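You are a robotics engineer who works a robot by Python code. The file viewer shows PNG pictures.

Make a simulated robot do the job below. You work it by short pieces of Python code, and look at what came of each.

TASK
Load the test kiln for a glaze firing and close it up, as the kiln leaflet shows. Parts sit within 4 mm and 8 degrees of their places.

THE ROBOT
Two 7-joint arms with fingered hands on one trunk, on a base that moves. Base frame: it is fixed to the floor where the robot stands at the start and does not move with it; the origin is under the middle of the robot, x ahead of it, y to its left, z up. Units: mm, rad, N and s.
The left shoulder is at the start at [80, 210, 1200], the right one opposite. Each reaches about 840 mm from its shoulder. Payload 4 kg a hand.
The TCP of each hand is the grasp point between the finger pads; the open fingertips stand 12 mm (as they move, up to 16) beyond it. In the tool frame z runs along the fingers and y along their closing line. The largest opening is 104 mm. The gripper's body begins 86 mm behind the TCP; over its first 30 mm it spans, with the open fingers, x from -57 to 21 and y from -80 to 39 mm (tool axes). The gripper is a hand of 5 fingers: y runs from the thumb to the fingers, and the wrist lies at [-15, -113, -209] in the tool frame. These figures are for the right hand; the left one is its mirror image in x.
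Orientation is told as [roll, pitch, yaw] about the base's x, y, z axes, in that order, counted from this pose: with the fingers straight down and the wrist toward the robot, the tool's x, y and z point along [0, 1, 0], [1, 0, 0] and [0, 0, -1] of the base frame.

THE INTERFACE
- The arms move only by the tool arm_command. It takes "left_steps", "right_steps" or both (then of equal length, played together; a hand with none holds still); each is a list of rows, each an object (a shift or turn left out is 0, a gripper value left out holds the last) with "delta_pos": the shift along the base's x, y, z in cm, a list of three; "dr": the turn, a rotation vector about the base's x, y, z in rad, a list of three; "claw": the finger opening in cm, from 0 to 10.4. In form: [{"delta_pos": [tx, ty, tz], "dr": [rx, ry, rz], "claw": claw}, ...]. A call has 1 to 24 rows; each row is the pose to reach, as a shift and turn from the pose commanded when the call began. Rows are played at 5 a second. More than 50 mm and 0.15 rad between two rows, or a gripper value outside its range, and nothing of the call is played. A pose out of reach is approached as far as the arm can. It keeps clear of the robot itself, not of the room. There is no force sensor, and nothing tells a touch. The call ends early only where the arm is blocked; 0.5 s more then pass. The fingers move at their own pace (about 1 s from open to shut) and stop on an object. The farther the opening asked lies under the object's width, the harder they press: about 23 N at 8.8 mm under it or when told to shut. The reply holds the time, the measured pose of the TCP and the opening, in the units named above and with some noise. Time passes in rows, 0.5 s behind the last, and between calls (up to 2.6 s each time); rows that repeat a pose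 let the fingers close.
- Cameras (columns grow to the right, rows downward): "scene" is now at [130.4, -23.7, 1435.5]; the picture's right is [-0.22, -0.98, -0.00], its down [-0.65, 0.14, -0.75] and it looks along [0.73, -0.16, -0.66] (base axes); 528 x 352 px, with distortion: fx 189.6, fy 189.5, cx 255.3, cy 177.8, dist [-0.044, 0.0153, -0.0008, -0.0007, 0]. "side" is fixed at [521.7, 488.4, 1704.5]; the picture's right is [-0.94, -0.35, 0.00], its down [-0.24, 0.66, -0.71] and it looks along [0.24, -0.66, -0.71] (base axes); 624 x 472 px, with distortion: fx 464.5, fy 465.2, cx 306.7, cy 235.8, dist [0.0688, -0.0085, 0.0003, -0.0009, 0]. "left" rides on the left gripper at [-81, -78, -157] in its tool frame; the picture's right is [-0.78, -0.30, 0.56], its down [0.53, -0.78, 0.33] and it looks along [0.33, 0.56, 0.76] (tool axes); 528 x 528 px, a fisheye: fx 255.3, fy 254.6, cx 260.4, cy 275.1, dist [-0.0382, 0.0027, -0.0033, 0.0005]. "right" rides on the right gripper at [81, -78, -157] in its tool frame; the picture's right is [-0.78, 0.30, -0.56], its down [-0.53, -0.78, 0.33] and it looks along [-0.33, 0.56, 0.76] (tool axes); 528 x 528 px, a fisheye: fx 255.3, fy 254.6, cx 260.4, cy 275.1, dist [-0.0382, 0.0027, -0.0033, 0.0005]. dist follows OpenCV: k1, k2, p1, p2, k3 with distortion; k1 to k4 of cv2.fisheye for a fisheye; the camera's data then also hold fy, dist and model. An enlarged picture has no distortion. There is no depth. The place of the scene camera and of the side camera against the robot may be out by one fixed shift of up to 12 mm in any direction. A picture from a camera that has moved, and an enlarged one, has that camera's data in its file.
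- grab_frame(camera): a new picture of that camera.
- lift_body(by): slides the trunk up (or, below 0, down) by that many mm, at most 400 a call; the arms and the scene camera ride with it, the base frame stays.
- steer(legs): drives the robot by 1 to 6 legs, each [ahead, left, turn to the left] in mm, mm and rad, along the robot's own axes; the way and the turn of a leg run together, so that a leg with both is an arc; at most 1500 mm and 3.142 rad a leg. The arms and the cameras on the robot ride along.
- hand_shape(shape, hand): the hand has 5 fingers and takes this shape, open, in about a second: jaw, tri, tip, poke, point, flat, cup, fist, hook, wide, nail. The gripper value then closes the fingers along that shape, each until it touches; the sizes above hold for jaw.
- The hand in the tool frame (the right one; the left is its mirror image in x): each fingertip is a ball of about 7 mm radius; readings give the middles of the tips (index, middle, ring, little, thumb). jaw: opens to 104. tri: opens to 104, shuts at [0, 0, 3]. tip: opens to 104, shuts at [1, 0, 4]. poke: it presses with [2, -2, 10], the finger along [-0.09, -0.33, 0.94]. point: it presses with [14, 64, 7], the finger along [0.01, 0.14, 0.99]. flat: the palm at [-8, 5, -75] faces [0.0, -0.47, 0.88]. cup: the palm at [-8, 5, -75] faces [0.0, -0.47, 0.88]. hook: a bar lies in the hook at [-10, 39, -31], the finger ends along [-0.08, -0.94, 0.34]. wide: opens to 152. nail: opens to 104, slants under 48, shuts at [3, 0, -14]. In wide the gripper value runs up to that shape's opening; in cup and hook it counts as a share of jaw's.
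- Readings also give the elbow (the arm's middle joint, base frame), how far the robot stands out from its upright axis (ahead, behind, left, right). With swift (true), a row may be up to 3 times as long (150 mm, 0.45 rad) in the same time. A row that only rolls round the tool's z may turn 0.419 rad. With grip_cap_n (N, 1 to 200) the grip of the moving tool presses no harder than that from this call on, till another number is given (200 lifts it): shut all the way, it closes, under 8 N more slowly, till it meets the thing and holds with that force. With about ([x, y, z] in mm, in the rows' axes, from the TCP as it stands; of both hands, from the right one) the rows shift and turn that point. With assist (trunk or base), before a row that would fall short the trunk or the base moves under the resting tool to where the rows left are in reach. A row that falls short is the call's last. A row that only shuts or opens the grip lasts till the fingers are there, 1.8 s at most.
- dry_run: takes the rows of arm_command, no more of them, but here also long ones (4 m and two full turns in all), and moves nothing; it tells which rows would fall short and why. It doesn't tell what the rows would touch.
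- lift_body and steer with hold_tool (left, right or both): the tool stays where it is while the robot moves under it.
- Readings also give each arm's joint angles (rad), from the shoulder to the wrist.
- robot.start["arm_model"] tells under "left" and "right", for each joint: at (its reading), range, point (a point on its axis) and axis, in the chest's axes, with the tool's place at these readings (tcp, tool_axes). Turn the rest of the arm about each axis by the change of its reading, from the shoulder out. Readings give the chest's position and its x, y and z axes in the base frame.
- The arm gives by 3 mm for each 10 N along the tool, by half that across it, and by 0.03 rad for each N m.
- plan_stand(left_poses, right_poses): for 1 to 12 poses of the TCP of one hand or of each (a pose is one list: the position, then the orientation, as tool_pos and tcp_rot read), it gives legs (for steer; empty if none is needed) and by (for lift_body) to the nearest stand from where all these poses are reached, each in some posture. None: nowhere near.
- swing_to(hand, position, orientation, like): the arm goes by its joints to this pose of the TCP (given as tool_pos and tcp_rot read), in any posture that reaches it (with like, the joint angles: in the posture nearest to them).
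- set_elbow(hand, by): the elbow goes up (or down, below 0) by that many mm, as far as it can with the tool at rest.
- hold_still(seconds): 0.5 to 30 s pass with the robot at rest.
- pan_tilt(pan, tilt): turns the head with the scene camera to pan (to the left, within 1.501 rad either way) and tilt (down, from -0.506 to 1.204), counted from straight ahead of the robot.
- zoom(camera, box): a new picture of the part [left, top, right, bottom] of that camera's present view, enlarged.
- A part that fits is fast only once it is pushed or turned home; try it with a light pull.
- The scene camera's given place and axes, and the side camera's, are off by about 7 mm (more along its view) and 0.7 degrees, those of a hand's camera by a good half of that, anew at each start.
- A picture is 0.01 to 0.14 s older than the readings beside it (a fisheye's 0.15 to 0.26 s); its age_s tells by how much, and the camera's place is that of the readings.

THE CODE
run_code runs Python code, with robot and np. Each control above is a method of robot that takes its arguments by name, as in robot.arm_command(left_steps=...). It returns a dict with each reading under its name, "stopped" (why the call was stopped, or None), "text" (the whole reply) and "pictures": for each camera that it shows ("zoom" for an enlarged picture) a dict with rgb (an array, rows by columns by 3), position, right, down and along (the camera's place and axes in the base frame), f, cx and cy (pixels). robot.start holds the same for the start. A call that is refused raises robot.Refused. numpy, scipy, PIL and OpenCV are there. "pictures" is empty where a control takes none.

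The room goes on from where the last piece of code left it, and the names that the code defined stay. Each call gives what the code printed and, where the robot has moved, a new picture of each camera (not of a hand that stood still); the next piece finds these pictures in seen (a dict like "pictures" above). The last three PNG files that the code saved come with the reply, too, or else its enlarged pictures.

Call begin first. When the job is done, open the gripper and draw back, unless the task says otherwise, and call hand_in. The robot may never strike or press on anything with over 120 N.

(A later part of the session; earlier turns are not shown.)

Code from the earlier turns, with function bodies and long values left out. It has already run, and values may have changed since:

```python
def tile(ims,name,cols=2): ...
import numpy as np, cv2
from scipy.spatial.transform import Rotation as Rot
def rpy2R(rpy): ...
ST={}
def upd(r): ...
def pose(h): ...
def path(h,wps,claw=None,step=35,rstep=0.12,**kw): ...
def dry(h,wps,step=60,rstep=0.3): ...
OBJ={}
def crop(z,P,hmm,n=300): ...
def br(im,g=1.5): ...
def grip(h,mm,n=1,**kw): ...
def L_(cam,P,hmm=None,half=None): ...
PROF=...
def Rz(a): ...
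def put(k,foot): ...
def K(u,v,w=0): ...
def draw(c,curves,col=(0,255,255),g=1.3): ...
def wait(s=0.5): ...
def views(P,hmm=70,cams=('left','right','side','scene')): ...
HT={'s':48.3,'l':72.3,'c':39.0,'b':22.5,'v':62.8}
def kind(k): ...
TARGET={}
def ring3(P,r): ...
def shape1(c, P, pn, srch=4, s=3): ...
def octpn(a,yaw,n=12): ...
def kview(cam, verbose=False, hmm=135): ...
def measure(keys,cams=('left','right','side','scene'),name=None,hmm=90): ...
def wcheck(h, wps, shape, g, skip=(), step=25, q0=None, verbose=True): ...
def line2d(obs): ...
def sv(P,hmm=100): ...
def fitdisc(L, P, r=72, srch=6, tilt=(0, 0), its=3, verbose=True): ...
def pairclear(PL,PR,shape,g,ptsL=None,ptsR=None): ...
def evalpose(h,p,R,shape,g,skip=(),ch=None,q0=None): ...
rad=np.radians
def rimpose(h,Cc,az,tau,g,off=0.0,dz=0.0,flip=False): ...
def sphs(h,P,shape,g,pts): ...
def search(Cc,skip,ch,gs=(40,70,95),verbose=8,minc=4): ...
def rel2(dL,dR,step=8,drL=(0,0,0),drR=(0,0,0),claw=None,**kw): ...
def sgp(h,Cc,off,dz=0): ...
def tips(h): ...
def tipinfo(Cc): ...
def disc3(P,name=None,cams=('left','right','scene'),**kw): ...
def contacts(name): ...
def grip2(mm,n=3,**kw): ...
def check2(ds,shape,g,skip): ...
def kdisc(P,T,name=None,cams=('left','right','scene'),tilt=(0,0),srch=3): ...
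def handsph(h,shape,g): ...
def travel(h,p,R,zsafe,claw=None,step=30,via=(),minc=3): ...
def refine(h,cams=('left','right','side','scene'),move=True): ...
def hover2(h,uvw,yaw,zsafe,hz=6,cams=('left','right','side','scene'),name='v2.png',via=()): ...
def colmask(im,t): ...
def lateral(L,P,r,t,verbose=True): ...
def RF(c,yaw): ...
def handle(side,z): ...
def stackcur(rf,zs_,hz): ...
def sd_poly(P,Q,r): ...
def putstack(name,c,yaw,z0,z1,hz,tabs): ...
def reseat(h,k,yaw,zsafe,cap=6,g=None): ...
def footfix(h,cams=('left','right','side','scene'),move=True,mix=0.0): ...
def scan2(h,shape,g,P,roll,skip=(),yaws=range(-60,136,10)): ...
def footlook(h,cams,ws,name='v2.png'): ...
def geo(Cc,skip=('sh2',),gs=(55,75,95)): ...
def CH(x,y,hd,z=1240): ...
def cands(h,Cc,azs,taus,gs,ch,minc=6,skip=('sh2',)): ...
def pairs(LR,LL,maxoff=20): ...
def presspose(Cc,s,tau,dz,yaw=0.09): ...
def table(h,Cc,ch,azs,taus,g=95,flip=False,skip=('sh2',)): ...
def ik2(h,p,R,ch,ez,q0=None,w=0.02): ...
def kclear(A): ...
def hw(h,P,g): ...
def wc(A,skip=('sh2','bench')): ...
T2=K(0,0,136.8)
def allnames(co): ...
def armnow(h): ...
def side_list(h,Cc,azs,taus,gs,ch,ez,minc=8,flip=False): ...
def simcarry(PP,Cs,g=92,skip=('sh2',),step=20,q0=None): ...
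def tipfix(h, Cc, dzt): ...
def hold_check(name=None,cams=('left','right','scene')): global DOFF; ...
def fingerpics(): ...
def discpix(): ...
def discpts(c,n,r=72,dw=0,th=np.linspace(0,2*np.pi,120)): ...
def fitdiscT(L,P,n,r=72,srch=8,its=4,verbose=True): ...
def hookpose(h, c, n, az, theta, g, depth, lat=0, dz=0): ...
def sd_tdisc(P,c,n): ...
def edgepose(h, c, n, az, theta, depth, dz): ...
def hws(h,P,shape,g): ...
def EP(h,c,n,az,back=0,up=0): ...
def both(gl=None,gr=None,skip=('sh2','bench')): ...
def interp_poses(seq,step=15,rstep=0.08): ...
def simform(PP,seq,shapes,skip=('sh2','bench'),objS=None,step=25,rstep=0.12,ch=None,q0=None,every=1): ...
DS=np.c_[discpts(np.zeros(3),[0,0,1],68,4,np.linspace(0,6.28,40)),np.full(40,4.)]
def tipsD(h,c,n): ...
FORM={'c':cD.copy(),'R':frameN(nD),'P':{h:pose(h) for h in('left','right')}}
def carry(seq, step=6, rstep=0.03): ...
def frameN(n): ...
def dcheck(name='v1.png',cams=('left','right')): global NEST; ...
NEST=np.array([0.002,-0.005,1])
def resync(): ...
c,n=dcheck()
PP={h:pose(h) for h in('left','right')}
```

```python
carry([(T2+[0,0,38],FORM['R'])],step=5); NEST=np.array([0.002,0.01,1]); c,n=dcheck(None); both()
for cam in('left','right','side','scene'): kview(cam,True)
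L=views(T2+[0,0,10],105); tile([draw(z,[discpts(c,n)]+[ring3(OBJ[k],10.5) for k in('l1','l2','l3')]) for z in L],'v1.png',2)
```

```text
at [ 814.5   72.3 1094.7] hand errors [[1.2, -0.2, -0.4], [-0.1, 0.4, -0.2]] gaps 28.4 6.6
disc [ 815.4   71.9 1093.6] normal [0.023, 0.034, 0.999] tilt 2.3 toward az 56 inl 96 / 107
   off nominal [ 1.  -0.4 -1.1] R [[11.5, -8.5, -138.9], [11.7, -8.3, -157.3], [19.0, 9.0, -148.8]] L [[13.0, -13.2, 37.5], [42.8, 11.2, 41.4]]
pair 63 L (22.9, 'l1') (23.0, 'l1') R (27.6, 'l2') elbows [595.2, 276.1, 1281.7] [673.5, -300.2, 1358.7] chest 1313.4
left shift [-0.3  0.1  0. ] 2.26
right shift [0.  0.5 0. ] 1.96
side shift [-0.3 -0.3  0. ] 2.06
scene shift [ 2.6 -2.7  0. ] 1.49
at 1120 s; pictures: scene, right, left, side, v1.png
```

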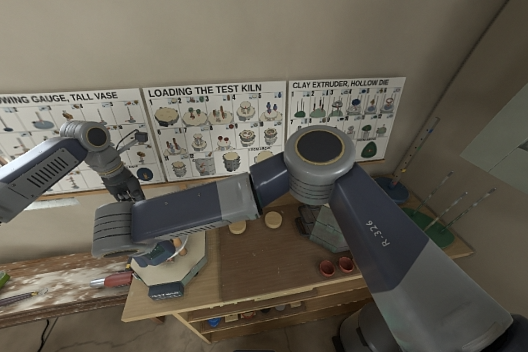

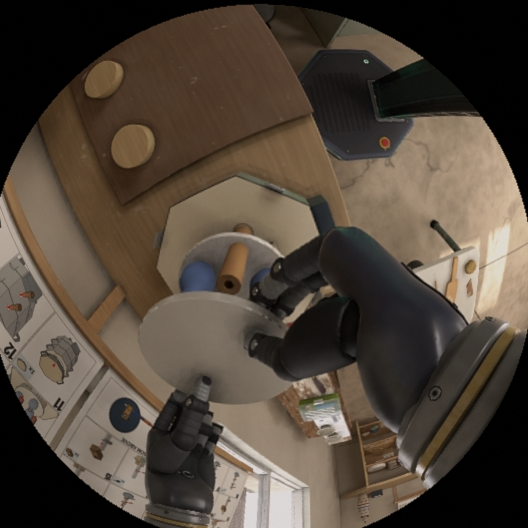

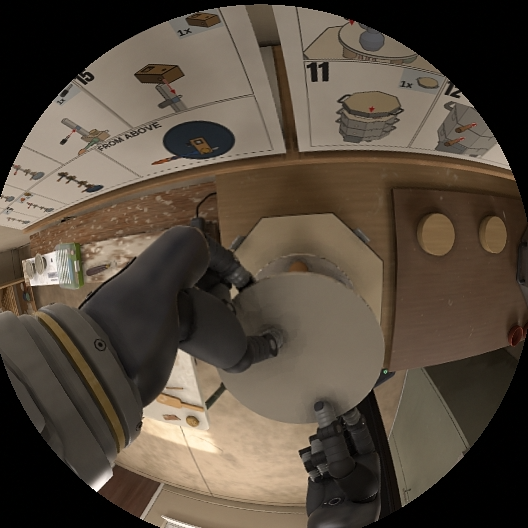

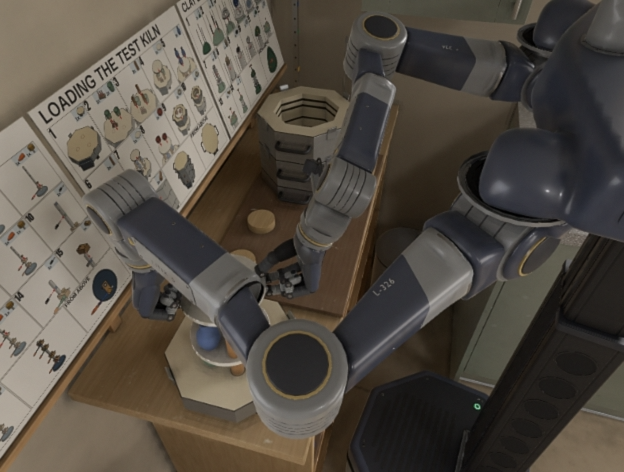

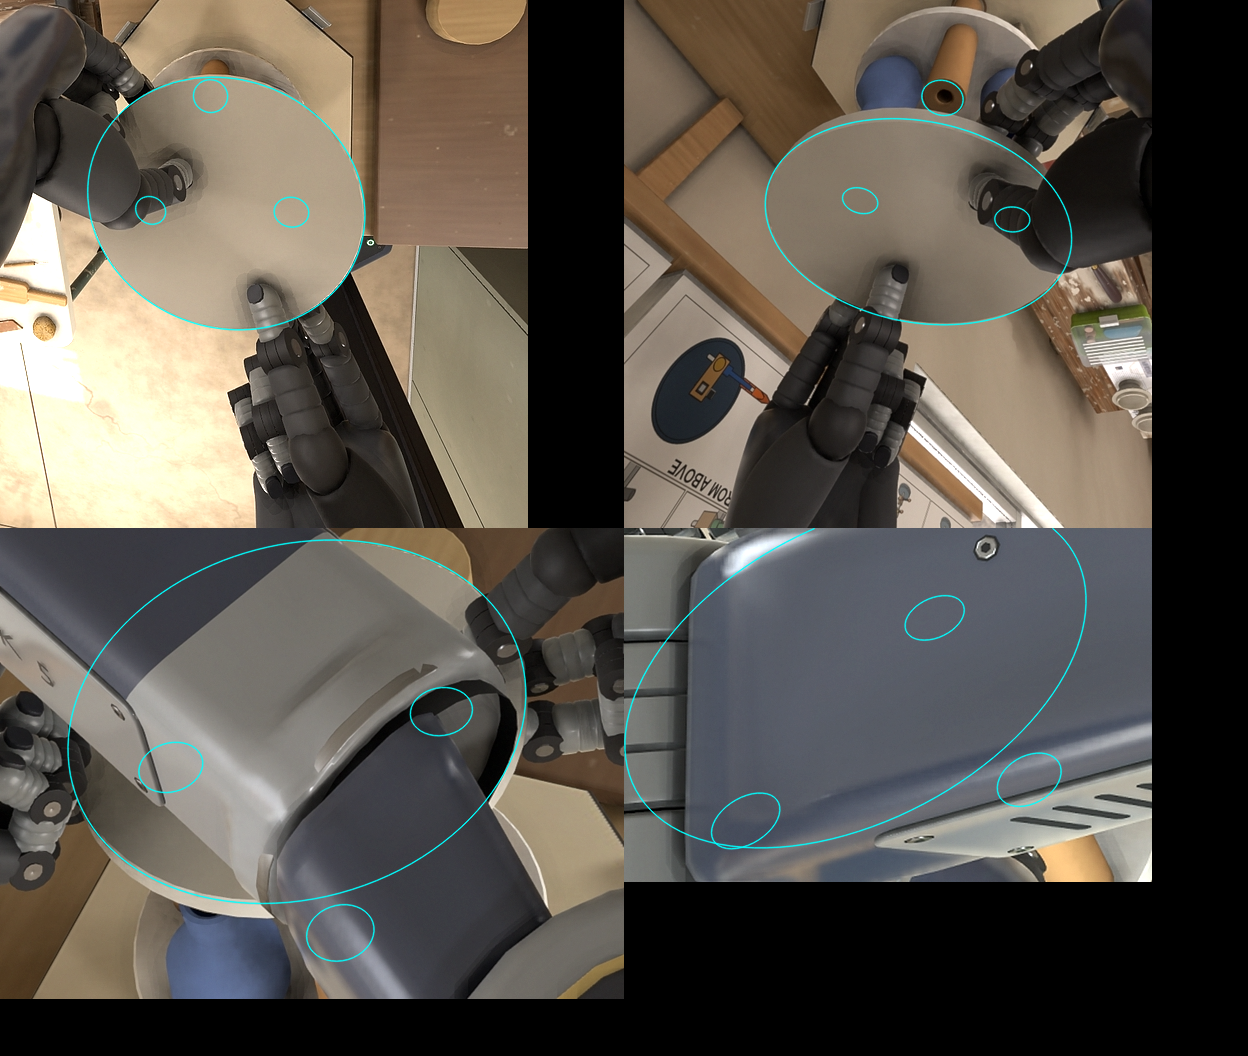

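```python
carry([(T2+[-0.7,0.3,20],FORM['R'])],step=4); carry([(T2+[-0.7,0.3,10],FORM['R'])],step=2)
def kdiscT(name='v1.png',cams=('left','right','side'),P=None,n0=(0.003,0.004,1)):
    P=FORM['c'] if P is None else P; L=[]
    for cam in cams:
        z=kview(cam,hmm=135 if cam in('side','scene') else 150)
        if z is None: continue
        zz=L_(cam,P,95); print(cam,z['E'][:2],end=' ')
        if np.linalg.norm(z['E'])<2.5: zz['position']=zz['position']+z['E']
        L.append(zz)
    c,n=fitdiscT(L,P,np.array(n0),srch=3.5,its=3); print('   off target',c-T2)
    if name: tile([draw(z,[ring3([T2[0],T2[1],c[2]],71)]) for z in L],name,3 if len(L)!=4 else 2)
    return c,n
c,n=kdiscT(); print('R',tipsD('right',c,n),'L',tipsD('left',c,n),'thumb z',tips('left')[1],tips('right')[1])
ims=[]
for h,cams in(('right',('right','side')),('left',('left','side'))):
    for cam in cams: T=tips(h)[0]; ims.append(br(crop(L_(cam,T,45),T,40,400),1.8))
tile(ims,'v2.png',4); both()
```

```text
at [ 813.8   72.6 1076.7] hand errors [[0.5, 0.4, -0.5], [-0.8, 0.8, 0.6]] gaps 29.0 5.8
at [ 813.8   72.6 1066.7] hand errors [[0.9, -0.3, 0.8], [-0.2, 0.4, 0.5]] gaps 29.0 5.9
left [ 0.  -0.9] right [-0.4  0.9] side [-0.3 -0.3] disc [ 813.9   73.2 1066.9] normal [0.03, 0.027, 0.999] tilt 2.3 toward az 43 inl 129 / 151
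   off target [-0.6  0.9 10.2]
R [[11.5, -9.7, -138.1], [11.6, -9.6, -157.5], [19.3, 8.9, -148.6]] L [[12.7, -13.5, 35.9], [43.1, 11.1, 39.1]] thumb z [ 836.5   91.6 1072.8] [ 769.1   45.9 1073.9]
pair 63 L (12.7, 'l1') (13.0, 'l1') R (7.7, 'l2') elbows [592.9, 274.0, 1267.1] [675.3, -299.2, 1345.3] chest 1313.9
at 1124 s; pictures: scene, right, left, side, v1.png, v2.png
```

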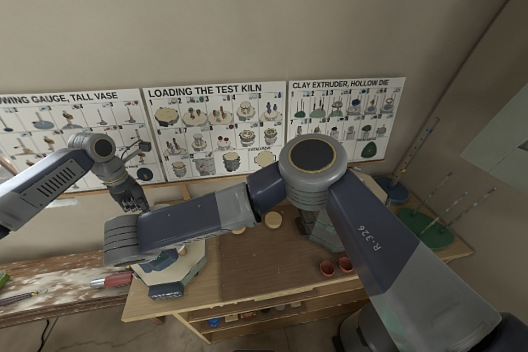

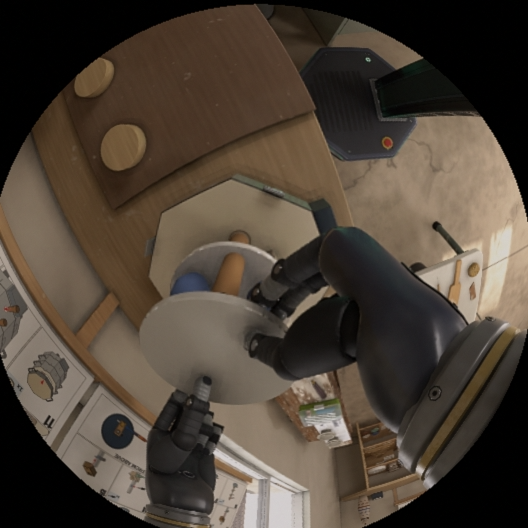

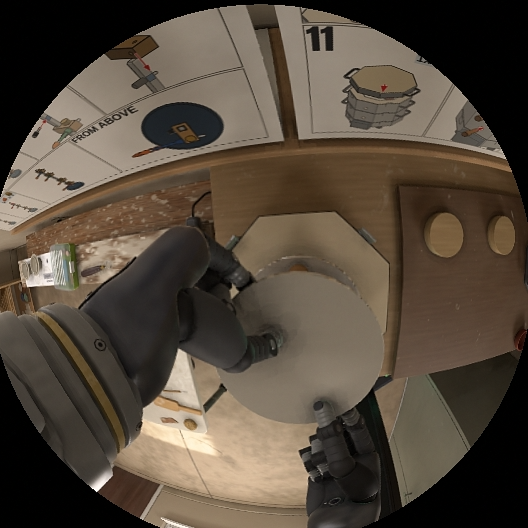

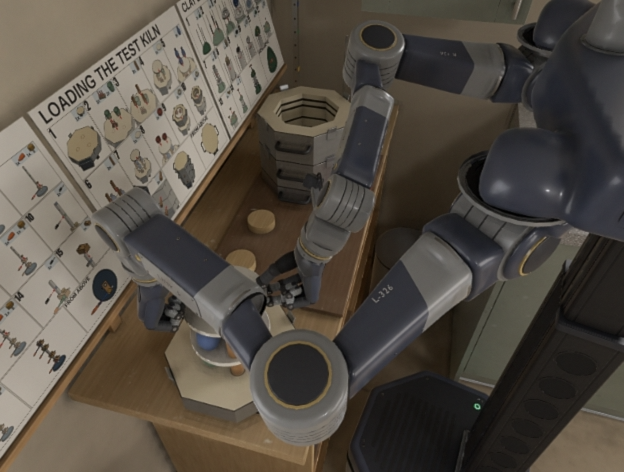

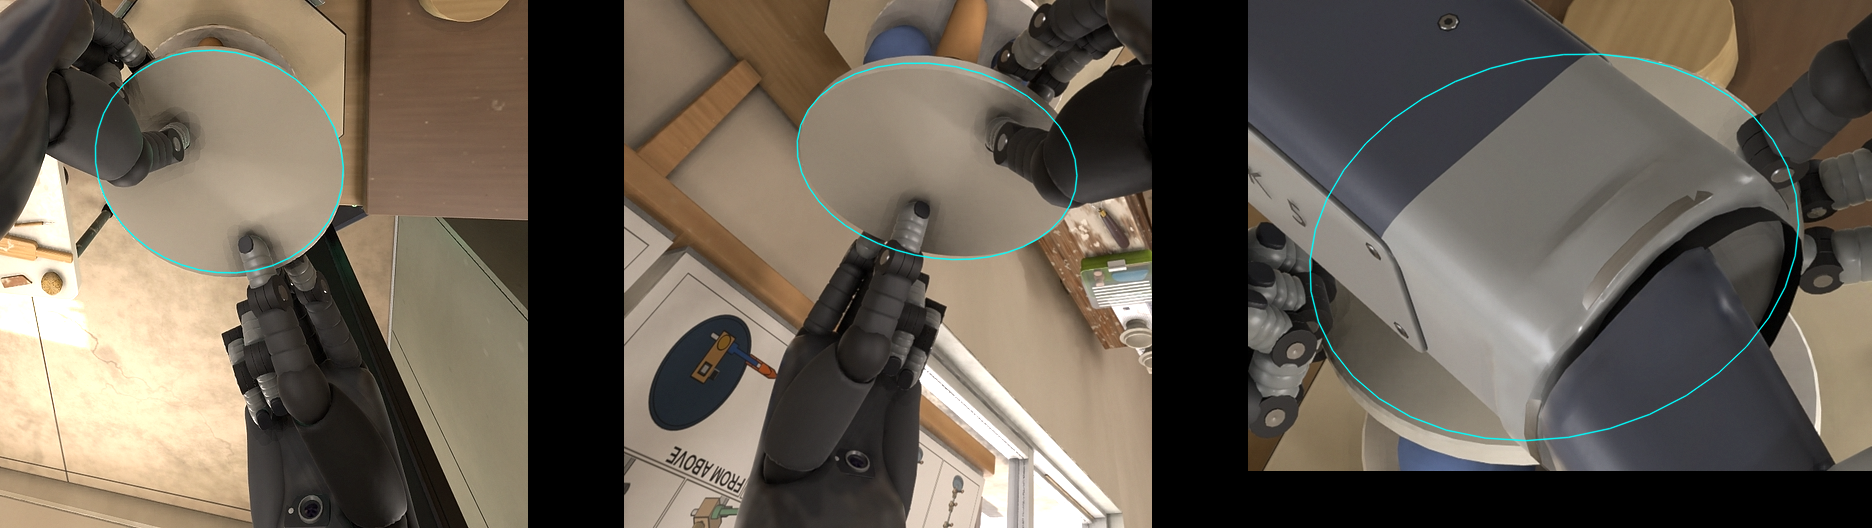

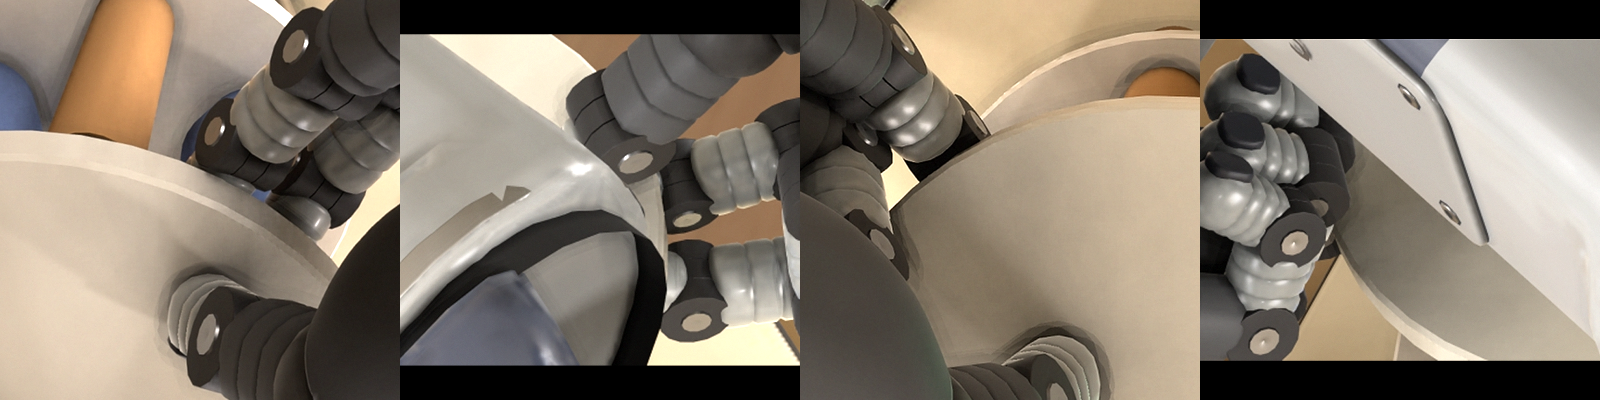

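```python
nn=np.array([0.021,0.019,1]); Rz33=FORM['R'].copy(); FORM.update(c=c.copy(),R=frameN(nn)@Rz33)
for h in('left','right'): FORM['P'][h]=pose(h)
carry([(T2+[-0.1,0.2,5],Rz33)],step=2,rstep=0.01); c,n=kdiscT(None)
d=T2-c; d[2]=0; print('rest',d)
if np.linalg.norm(d)>1.2: carry([(FORM['c']+d*0.7,Rz33)])
carry([(FORM['c']+[0,0,-(c[2]-T2[2])*0.5-2.5-0.9],Rz33)],step=1); c,n=kdiscT(); print('thumb z',tips('left')[1],tips('right')[1])
```

```text
at [ 814.4   72.5 1061.7] hand errors [[-0.4, 0.7, -1.1], [-0.6, 0.3, -1.0]] gaps 29.0 5.9
left [ 1.4 -1.1] right [-1.3  0.6] side [-0.3 -0.3] disc [ 814.4   71.9 1061. ] normal [0.008, 0.009, 1.0] tilt 0.7 toward az 49 inl 133 / 158
   off target [-0.  -0.3  4.2]
rest [0.  0.3 0. ]
at [ 814.4   72.5 1056.2] hand errors [[-1.1, 0.3, 0.5], [-1.1, -1.6, 1.3]] gaps 28.9 5.9
left [ 0.1 -0.8] right [-0.6  0.5] side [-0.6  0.1] disc [ 814.6   71.9 1057.3] normal [-0.004, -0.0, 1.0] tilt 0.2 toward az -180 inl 138 / 163
   off target [ 0.1 -0.4  0.6]
thumb z [ 835.8   90.1 1064. ] [ 769.    43.3 1063.5]
at 1127 s; pictures: scene, right, left, side, v1.png
```

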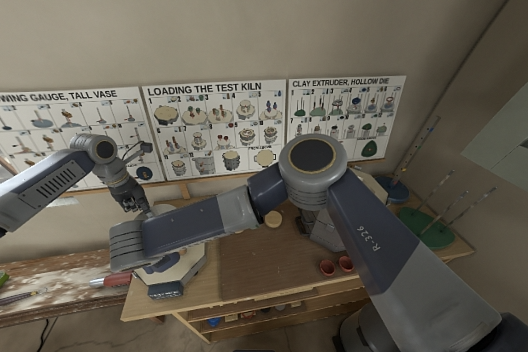

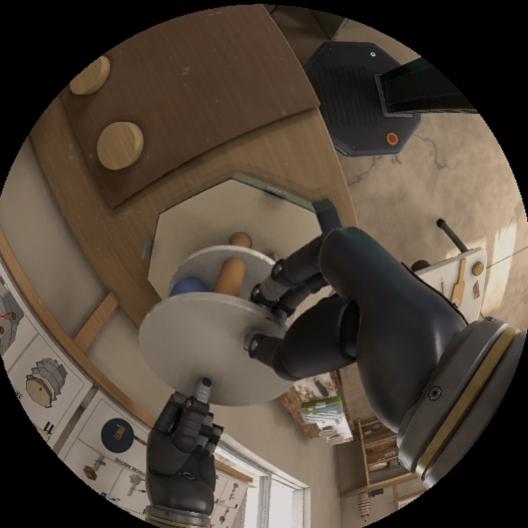

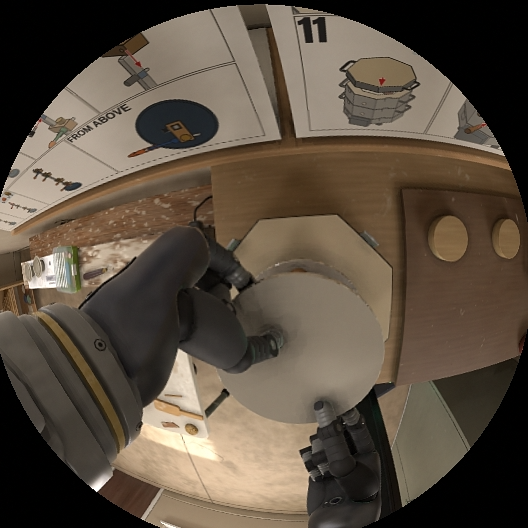

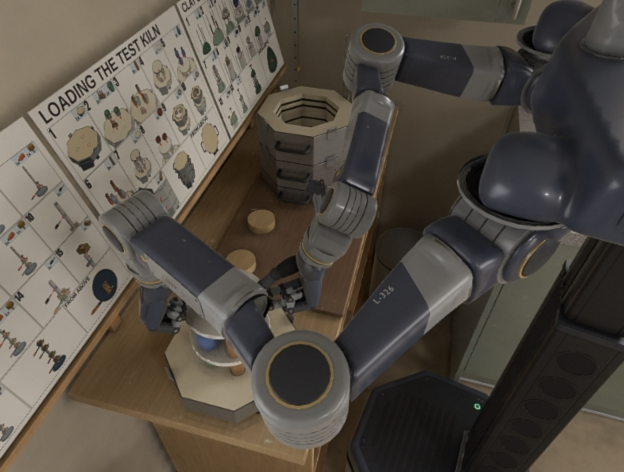

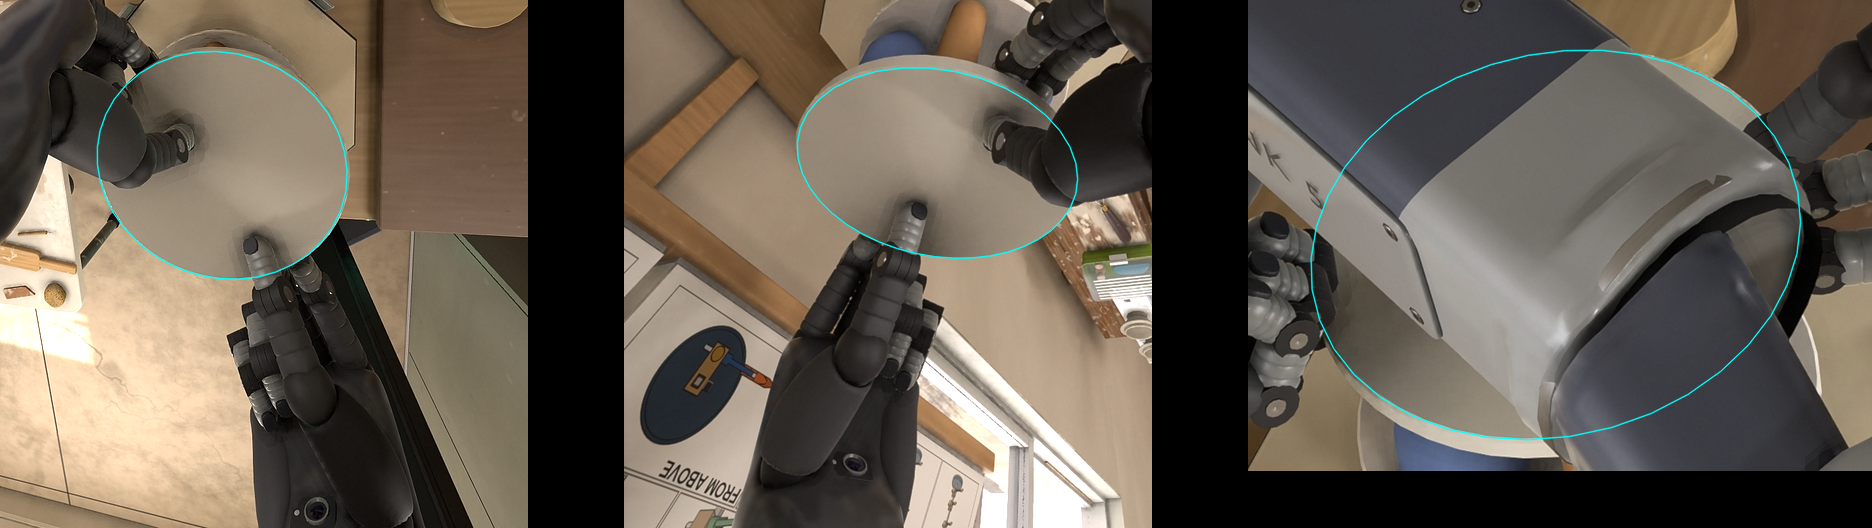

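```python
rel2([0,0,-0.3],[0,0,-0.3]); grip('left',0,2,grip_cap_n=2); grip('left',43,3); wait()
grip('right',0,2,grip_cap_n=5); grip('right',0,2,grip_cap_n=2); grip('right',22,3); wait()
c,n=kdiscT(None,P=T2); print('R',tipsD('right',T2,[0,0,1]),'L',tipsD('left',T2,[0,0,1]))
eL=np.array([np.cos(rad(36)),np.sin(rad(36)),0]); eR=np.array([np.cos(rad(213)),np.sin(rad(213)),0])
R_=np.array(tipsD('right',T2,[0,0,1])); L_2=np.array(tipsD('left',T2,[0,0,1]))
if R_[:2,1].max()<-12.5 and R_[2,1]>13.5 and L_2[0,1]<-16 and L_2[1,1]>13.5:
    rel2(eL*26,eR*36,step=4); wait(); print('R',tipsD('right',T2,[0,0,1]),'L',tipsD('left',T2,[0,0,1]))
    rel2([0,0,60],eR*25+[0,0,50],step=8); wait(); both()
    c,n=kdiscT('v1.png',P=T2)
```

```text
left [-0.7  0. ] right [0.7 1.4] side [-0.7  0.1] disc [ 814.8   71.7 1057. ] normal [-0.003, 0.004, 1.0] tilt 0.3 toward az 128 inl 137 / 157
   off target [ 0.3 -0.5  0.3]
R [[6.8, -19.2, -137.6], [7.0, -19.3, -153.4], [22.9, 13.5, -147.9]] L [[9.3, -22.0, 34.8], [52.5, 14.3, 40.8]]
at 1135 s; pictures: scene, right, left, side, 2706_zoom.png, 2708_zoom.png, 2709_zoom.png
```

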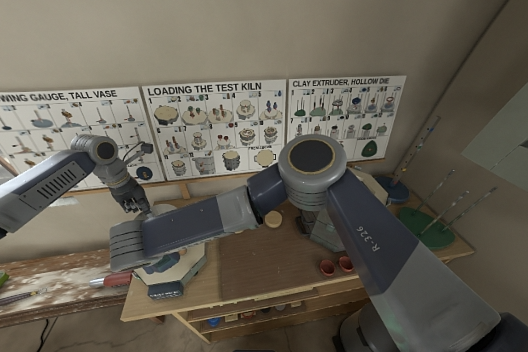

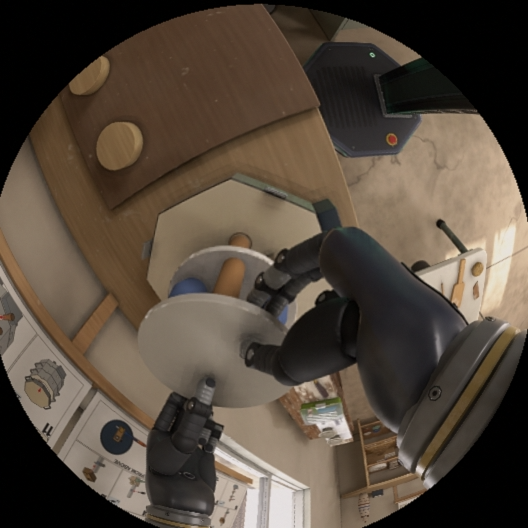

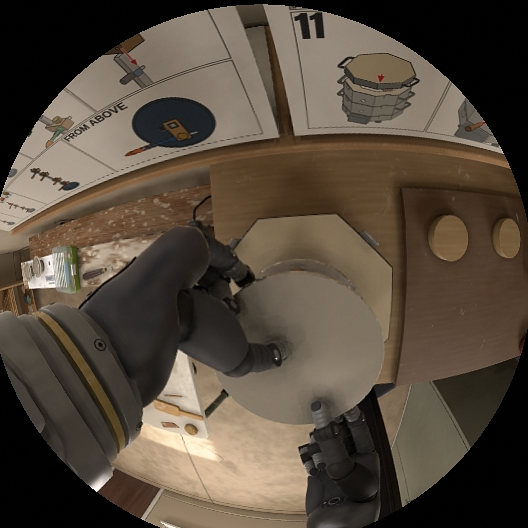

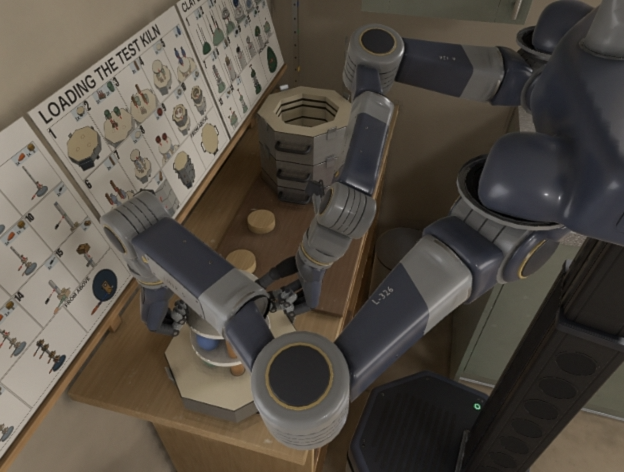

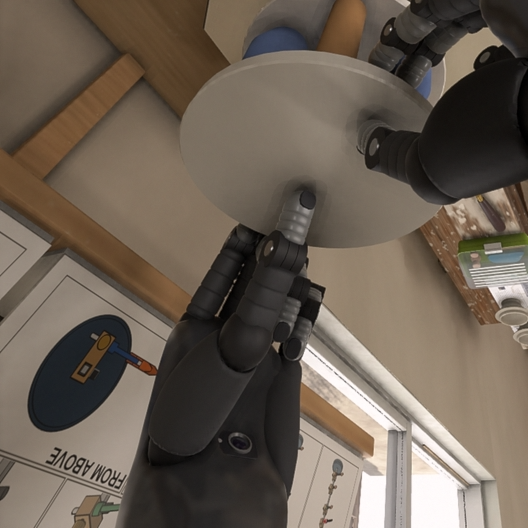

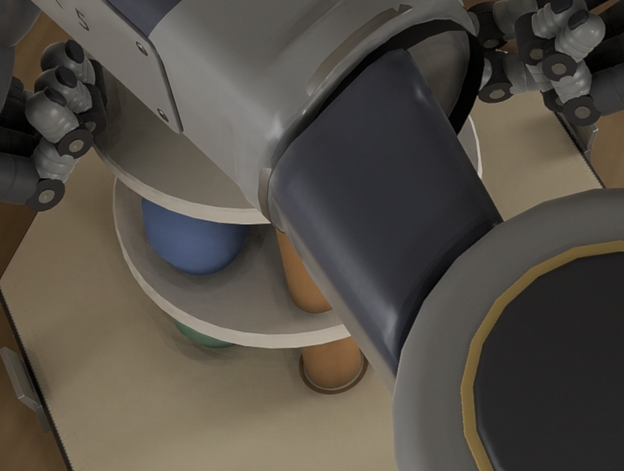

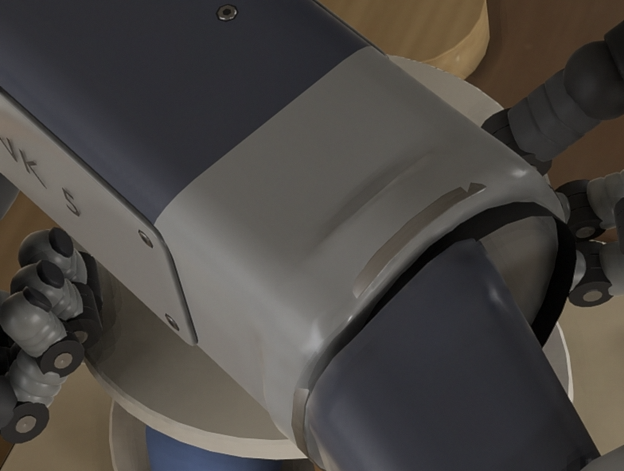

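```python
rel2([0,0,2],[0,0,2.5]); rel2(eL*26,eR*36,step=4); wait(); print('R',tipsD('right',T2,[0,0,1]),'L',tipsD('left',T2,[0,0,1])); both()
rel2([0,0,55],eR*25+[0,0,50],step=8); wait(); both()
OBJ['sh2']=T2.copy(); TARGET['sh2']=T2.copy(); put('sh2',T2-[0,0,8])
pL,RL=pose('left'); wp=[(pL+[-30,40,30],RL),(np.array([740,250,1180.]),rpy2R([0,0,-0.3]))]
t=dry('left',wp); print(t[:60]); c_=wcheck('left',wp,'tip',43,step=15)
if c_>15 and 'every row' in t: path('left',wp,step=25); wait()
pR,RR=pose('right'); wp=[(pR+[-10,-90,0],RR),(np.array([700,-190,1110.]),rpy2R([-0.6,0,1.9])),(np.array([700,-220,1130.]),rpy2R([0,0,1.0])),(np.array([720,-130,1150.]),rpy2R([0,0,0.3]))]
t=dry('right',wp); print(t[:60]); c_=wcheck('right',wp,'tri',22,step=15)
if c_>15 and 'every row' in t: path('right',wp,step=25); wait()
both(); c,n=kdiscT('v1.png',P=T2,cams=('left','right','side','scene'))
```

```text
R [[-28.1, -16.8, -141.3], [-28.2, -16.9, -151.6], [-12.4, 15.9, -148.0]] L [[-17.3, -20.4, 35.3], [26.0, 15.9, 38.2]]
pair 59 L (12.1, 'poster') (18.0, 'l1') R (34.9, 'l2') elbows [603.7, 266.0, 1268.5] [675.6, -308.0, 1344.9] chest 1308.8
pair 44 L (11.9, 'poster') (49.0, 'l1') R (73.5, 'l2') elbows [608.0, 267.9, 1292.7] [677.6, -321.8, 1374.2] chest 1312.2
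every row is in reach
left fingertips at the last pose, as n
clearance (18.5, 'poster', [864.0, 125.0, 1116.0]) joint margin 0.08 q [1.79, 1.33, -1.05, 1.78, 1.61, -1.5, -0.27] elbow [ 381.  313. 1230.]
right hand would fall short: row 15, 16 (row 15: the arm wou
clearance (61.4, 'sh2', [711.0, -7.0, 1103.0]) joint margin 0.33 q [0.11, 1.64, -1.43, 1.92, 1.04, -1.57, 1.4] elbow [ 683. -469. 1330.]
pair 45 L (164.1, 'l3') (164.0, 'l3') R (74.2, 'l2') elbows [387.5, 306.4, 1218.6] [676.2, -321.1, 1379.2] chest 1311.5
left [-0.3 -0.9] right [-0.7  1. ] side [ 2.  -1.8] scene [-2.7  2. ] disc [ 814.7   71.4 1058.2] normal [-0.001, -0.003, 1.0] tilt 0.2 toward az -114 inl 245 / 268
   off target [ 0.2 -0.8  1.5]
at 1144 s; pictures: scene, right, left, side, v1.png
```

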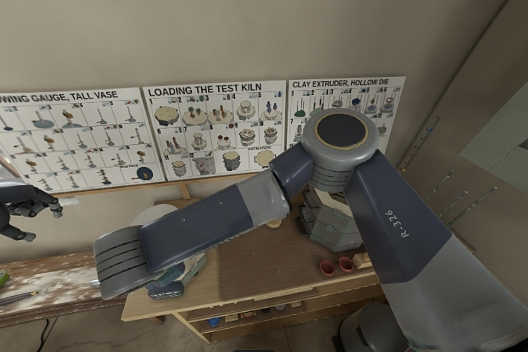

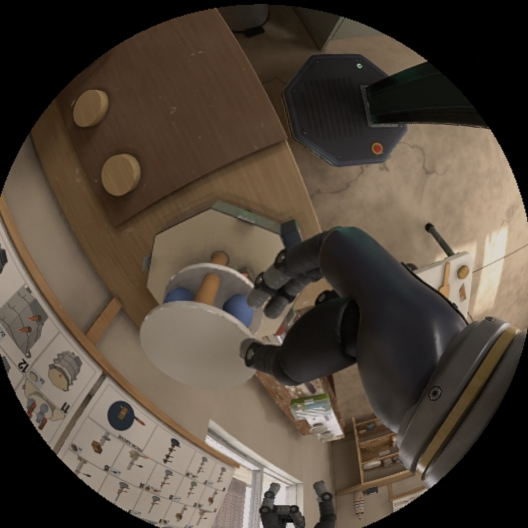

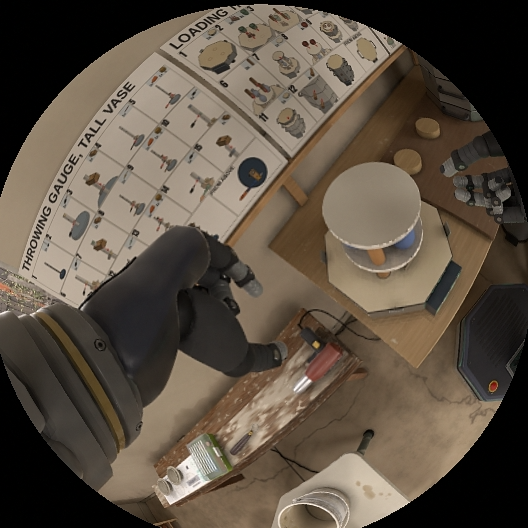

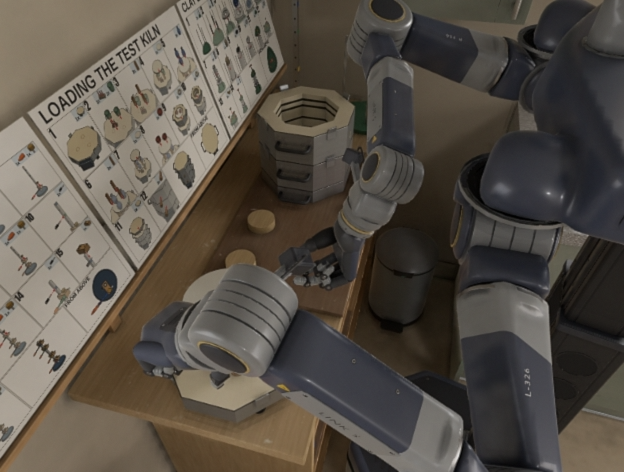

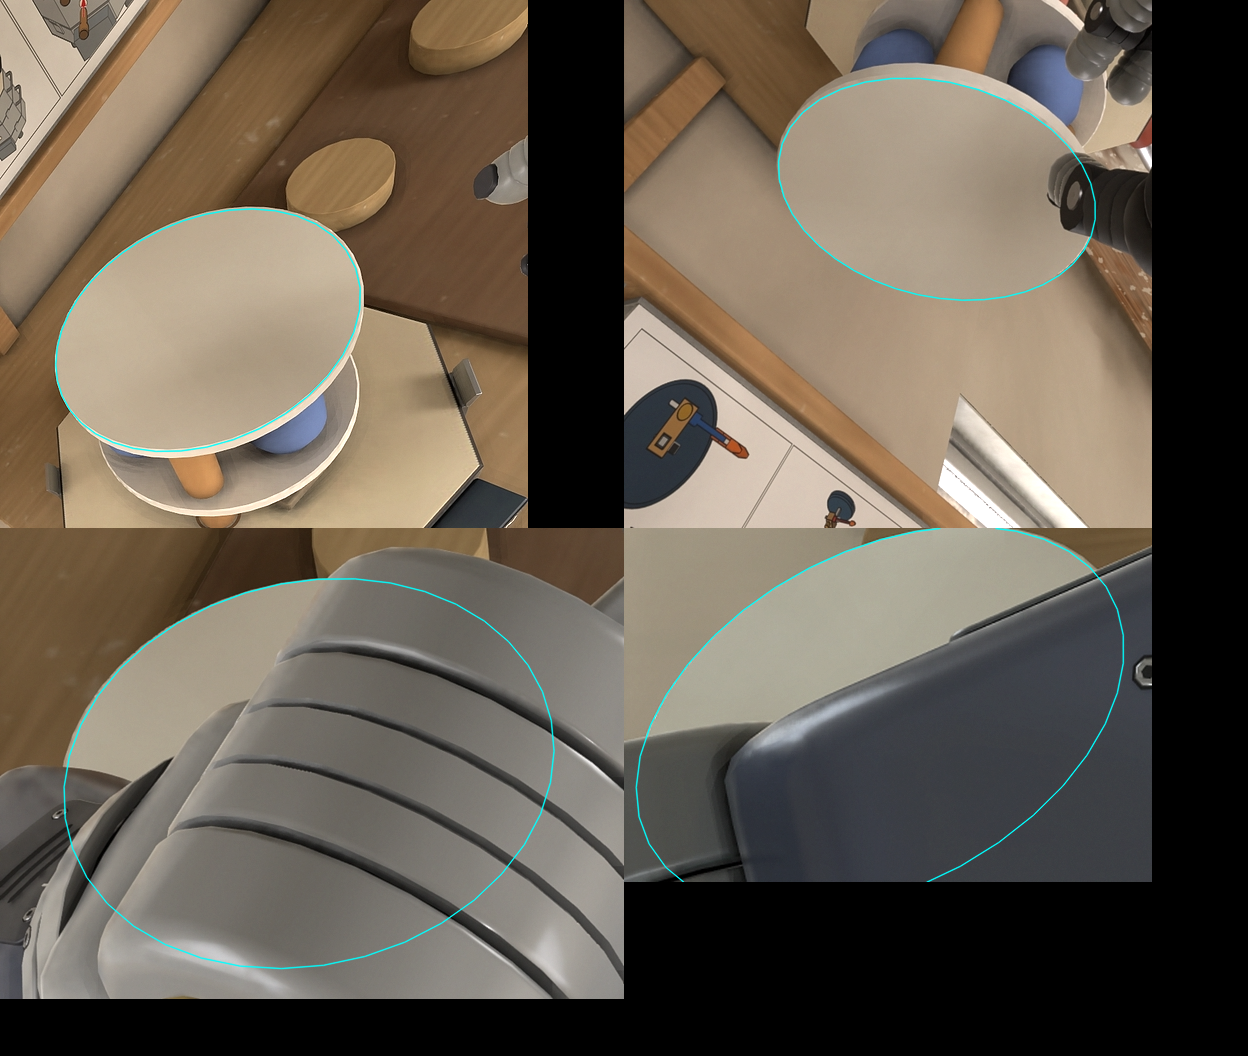

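```python
print(t[:400])
pR,RR=pose('right'); wp=[(pR+[-10,-90,0],RR),(np.array([700,-190,1110.]),rpy2R([-0.6,0,1.9])),(np.array([710,-260,1110.]),rpy2R([0,0,1.0])),(np.array([740,-260,1080.]),rpy2R([0,0,0.4]))]
t=dry('right',wp); print(t[:200]); c_=wcheck('right',wp,'tri',22,step=15)
if c_>15 and 'every row' in t: path('right',wp,step=25); wait()
both(); print(ST['right_joint angles'])
```

```text
right hand would fall short: row 15, 16 (row 15: the arm would meet the robot's body; short by 10.0 mm and 1.955 rad; another posture of the arm reaches the last pose; with assist the robot looks for a place from which the rows are in reach)
right fingertips at the last pose, as now bent (base frame): [[735.0, -116.0, 1147.0], [740.0, -134.0, 1147.0], [722.0, -156.0, 1207.0], [724.0, -167.0, 1213.
right hand would fall short: row 15, 16 (row 15: the arm would meet the robot's body; short by 5.0 mm and 2.182 rad; another posture of the arm reaches the last pose; with assist the robot looks for a
clearance (61.4, 'sh2', [711.0, -7.0, 1103.0]) joint margin 0.33 q [0.69, 1.36, -1.56, 2.12, 0.88, -1.3, 0.97] elbow [ 588. -611. 1252.]
pair 45 L (164.1, 'l3') (164.0, 'l3') R (74.2, 'l2') elbows [387.5, 306.4, 1218.6] [676.2, -321.1, 1379.2] chest 1311.5
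[-0.412, 1.78, -1.827, 1.576, 1.309, -1.26, -1.754]
at 1144 s; pictures: scene, side
```

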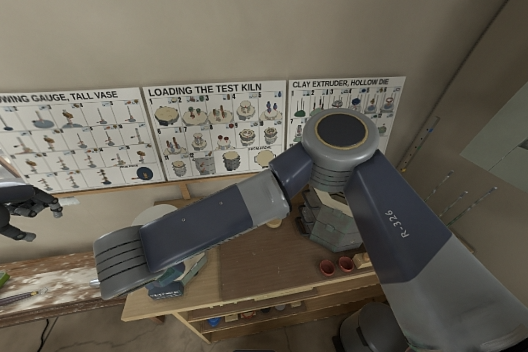

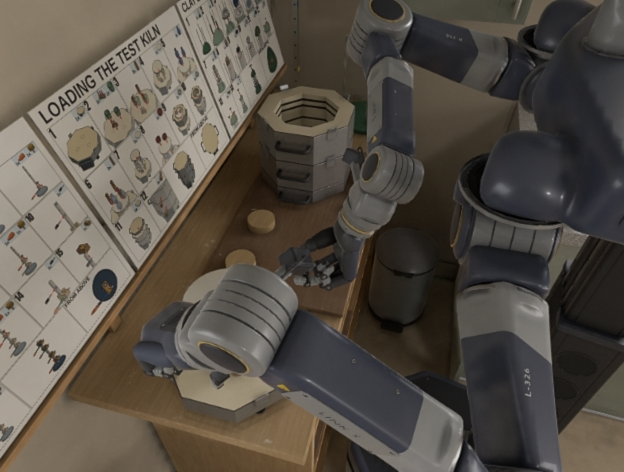

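```python
wp=[(pR+[-10,-90,0],RR),(np.array([730,-170,1060.]),rpy2R([-0.84,0,1.7]))]
t=dry('right',wp); print(t[:60]); c_=wcheck('right',wp,'tri',22,step=15)
assert c_>15 and 'every row' in t
path('right',wp,step=25); wait()
wp=[(np.array([790,-150,1010.]),rpy2R([-0.7,0,1.6]))]
t=dry('right',wp); print(t[:60]); c_=wcheck('right',wp,'tri',22,step=15)
if c_>15 and 'every row' in t: path('right',wp,step=25); wait()
wp=[(np.array([680,300,1130.]),rpy2R([0.35,0,-0.5]))]
t=dry('left',wp); print(t[:60]); c_=wcheck('left',wp,'tip',43,step=15)
if c_>15 and 'every row' in t: path('left',wp,step=25); wait()
def outline(k,foot=None):
    t=kind(k); f=(TARGET[k]-[0,0,HT[t]]) if foot is None else foot; return [ring3(f+[0,0,w],r) for w,r in PROF[t]]
def sil(z,k,foot=None):
    # left and right silhouette lines of a turned part at its target
    t=kind(k); f=(TARGET[k]-[0,0,HT[t]]) if foot is None else foot; d=f-z['position']; n=np.array([-d[1],d[0],0]); n/=np.linalg.norm(n)
    return [np.array([f+[0,0,w]+s*r*n for w,r in PROF[t]]) for s in(-1,1)]
print(list(TARGET))
L=[]
for cam in('right','left','scene','side'):
    z=kview(cam); 
    if z is None: continue
    zz=L_(cam,K(0,0,70),95); print(cam,z['E'])
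    if np.linalg.norm(z['E'])<2.5: zz['position']=zz['position']+z['E']
    L.append(zz)
ks=[k for k in TARGET if k[0] in 'lvsc' and len(k)==2 and k[1].isdigit()]
tile([draw(z,[c for k in ks for c in sil(z,k)]+[ring3(T2,71)]) for z in L],'v1.png',2)
```

```text
every row is in reach
right fingertips at the last pose, as 
clearance (61.4, 'sh2', [711.0, -7.0, 1103.0]) joint margin 0.33 q [0.74, 0.98, -1.78, 2.16, 0.49, -0.83, -0.51] elbow [ 547. -591. 1149.]
every row is in reach
right fingertips at the last pose, as 
clearance (103.5, 'sh2', [790.0, -150.0, 1010.0]) joint margin 0.45 q [0.52, 1.01, -1.67, 1.85, 0.61, -0.79, -0.45] elbow [ 589. -555. 1150.]
every row is in reach
left fingertips at the last pose, as n
clearance (152.8, 'sh2', [732.0, 258.0, 1173.0]) joint margin 0.0 q [1.87, 0.84, -0.76, 1.95, 1.24, -1.76, -0.9] elbow [ 378.  233. 1098.]
['c2', 'c1', 's2', 's1', 's3', 'sh1', 'v1', 'v3', 'v2', 'l1', 'l3', 'l2', 'sh2']
right [ 0.3 -1.1  0. ]
left [-0.6  0.5  0. ]
scene [ 0.  -0.8  0. ]
side [-0.  -0.6  0. ]
at 1152 s; pictures: scene, right, left, side, v1.png
```

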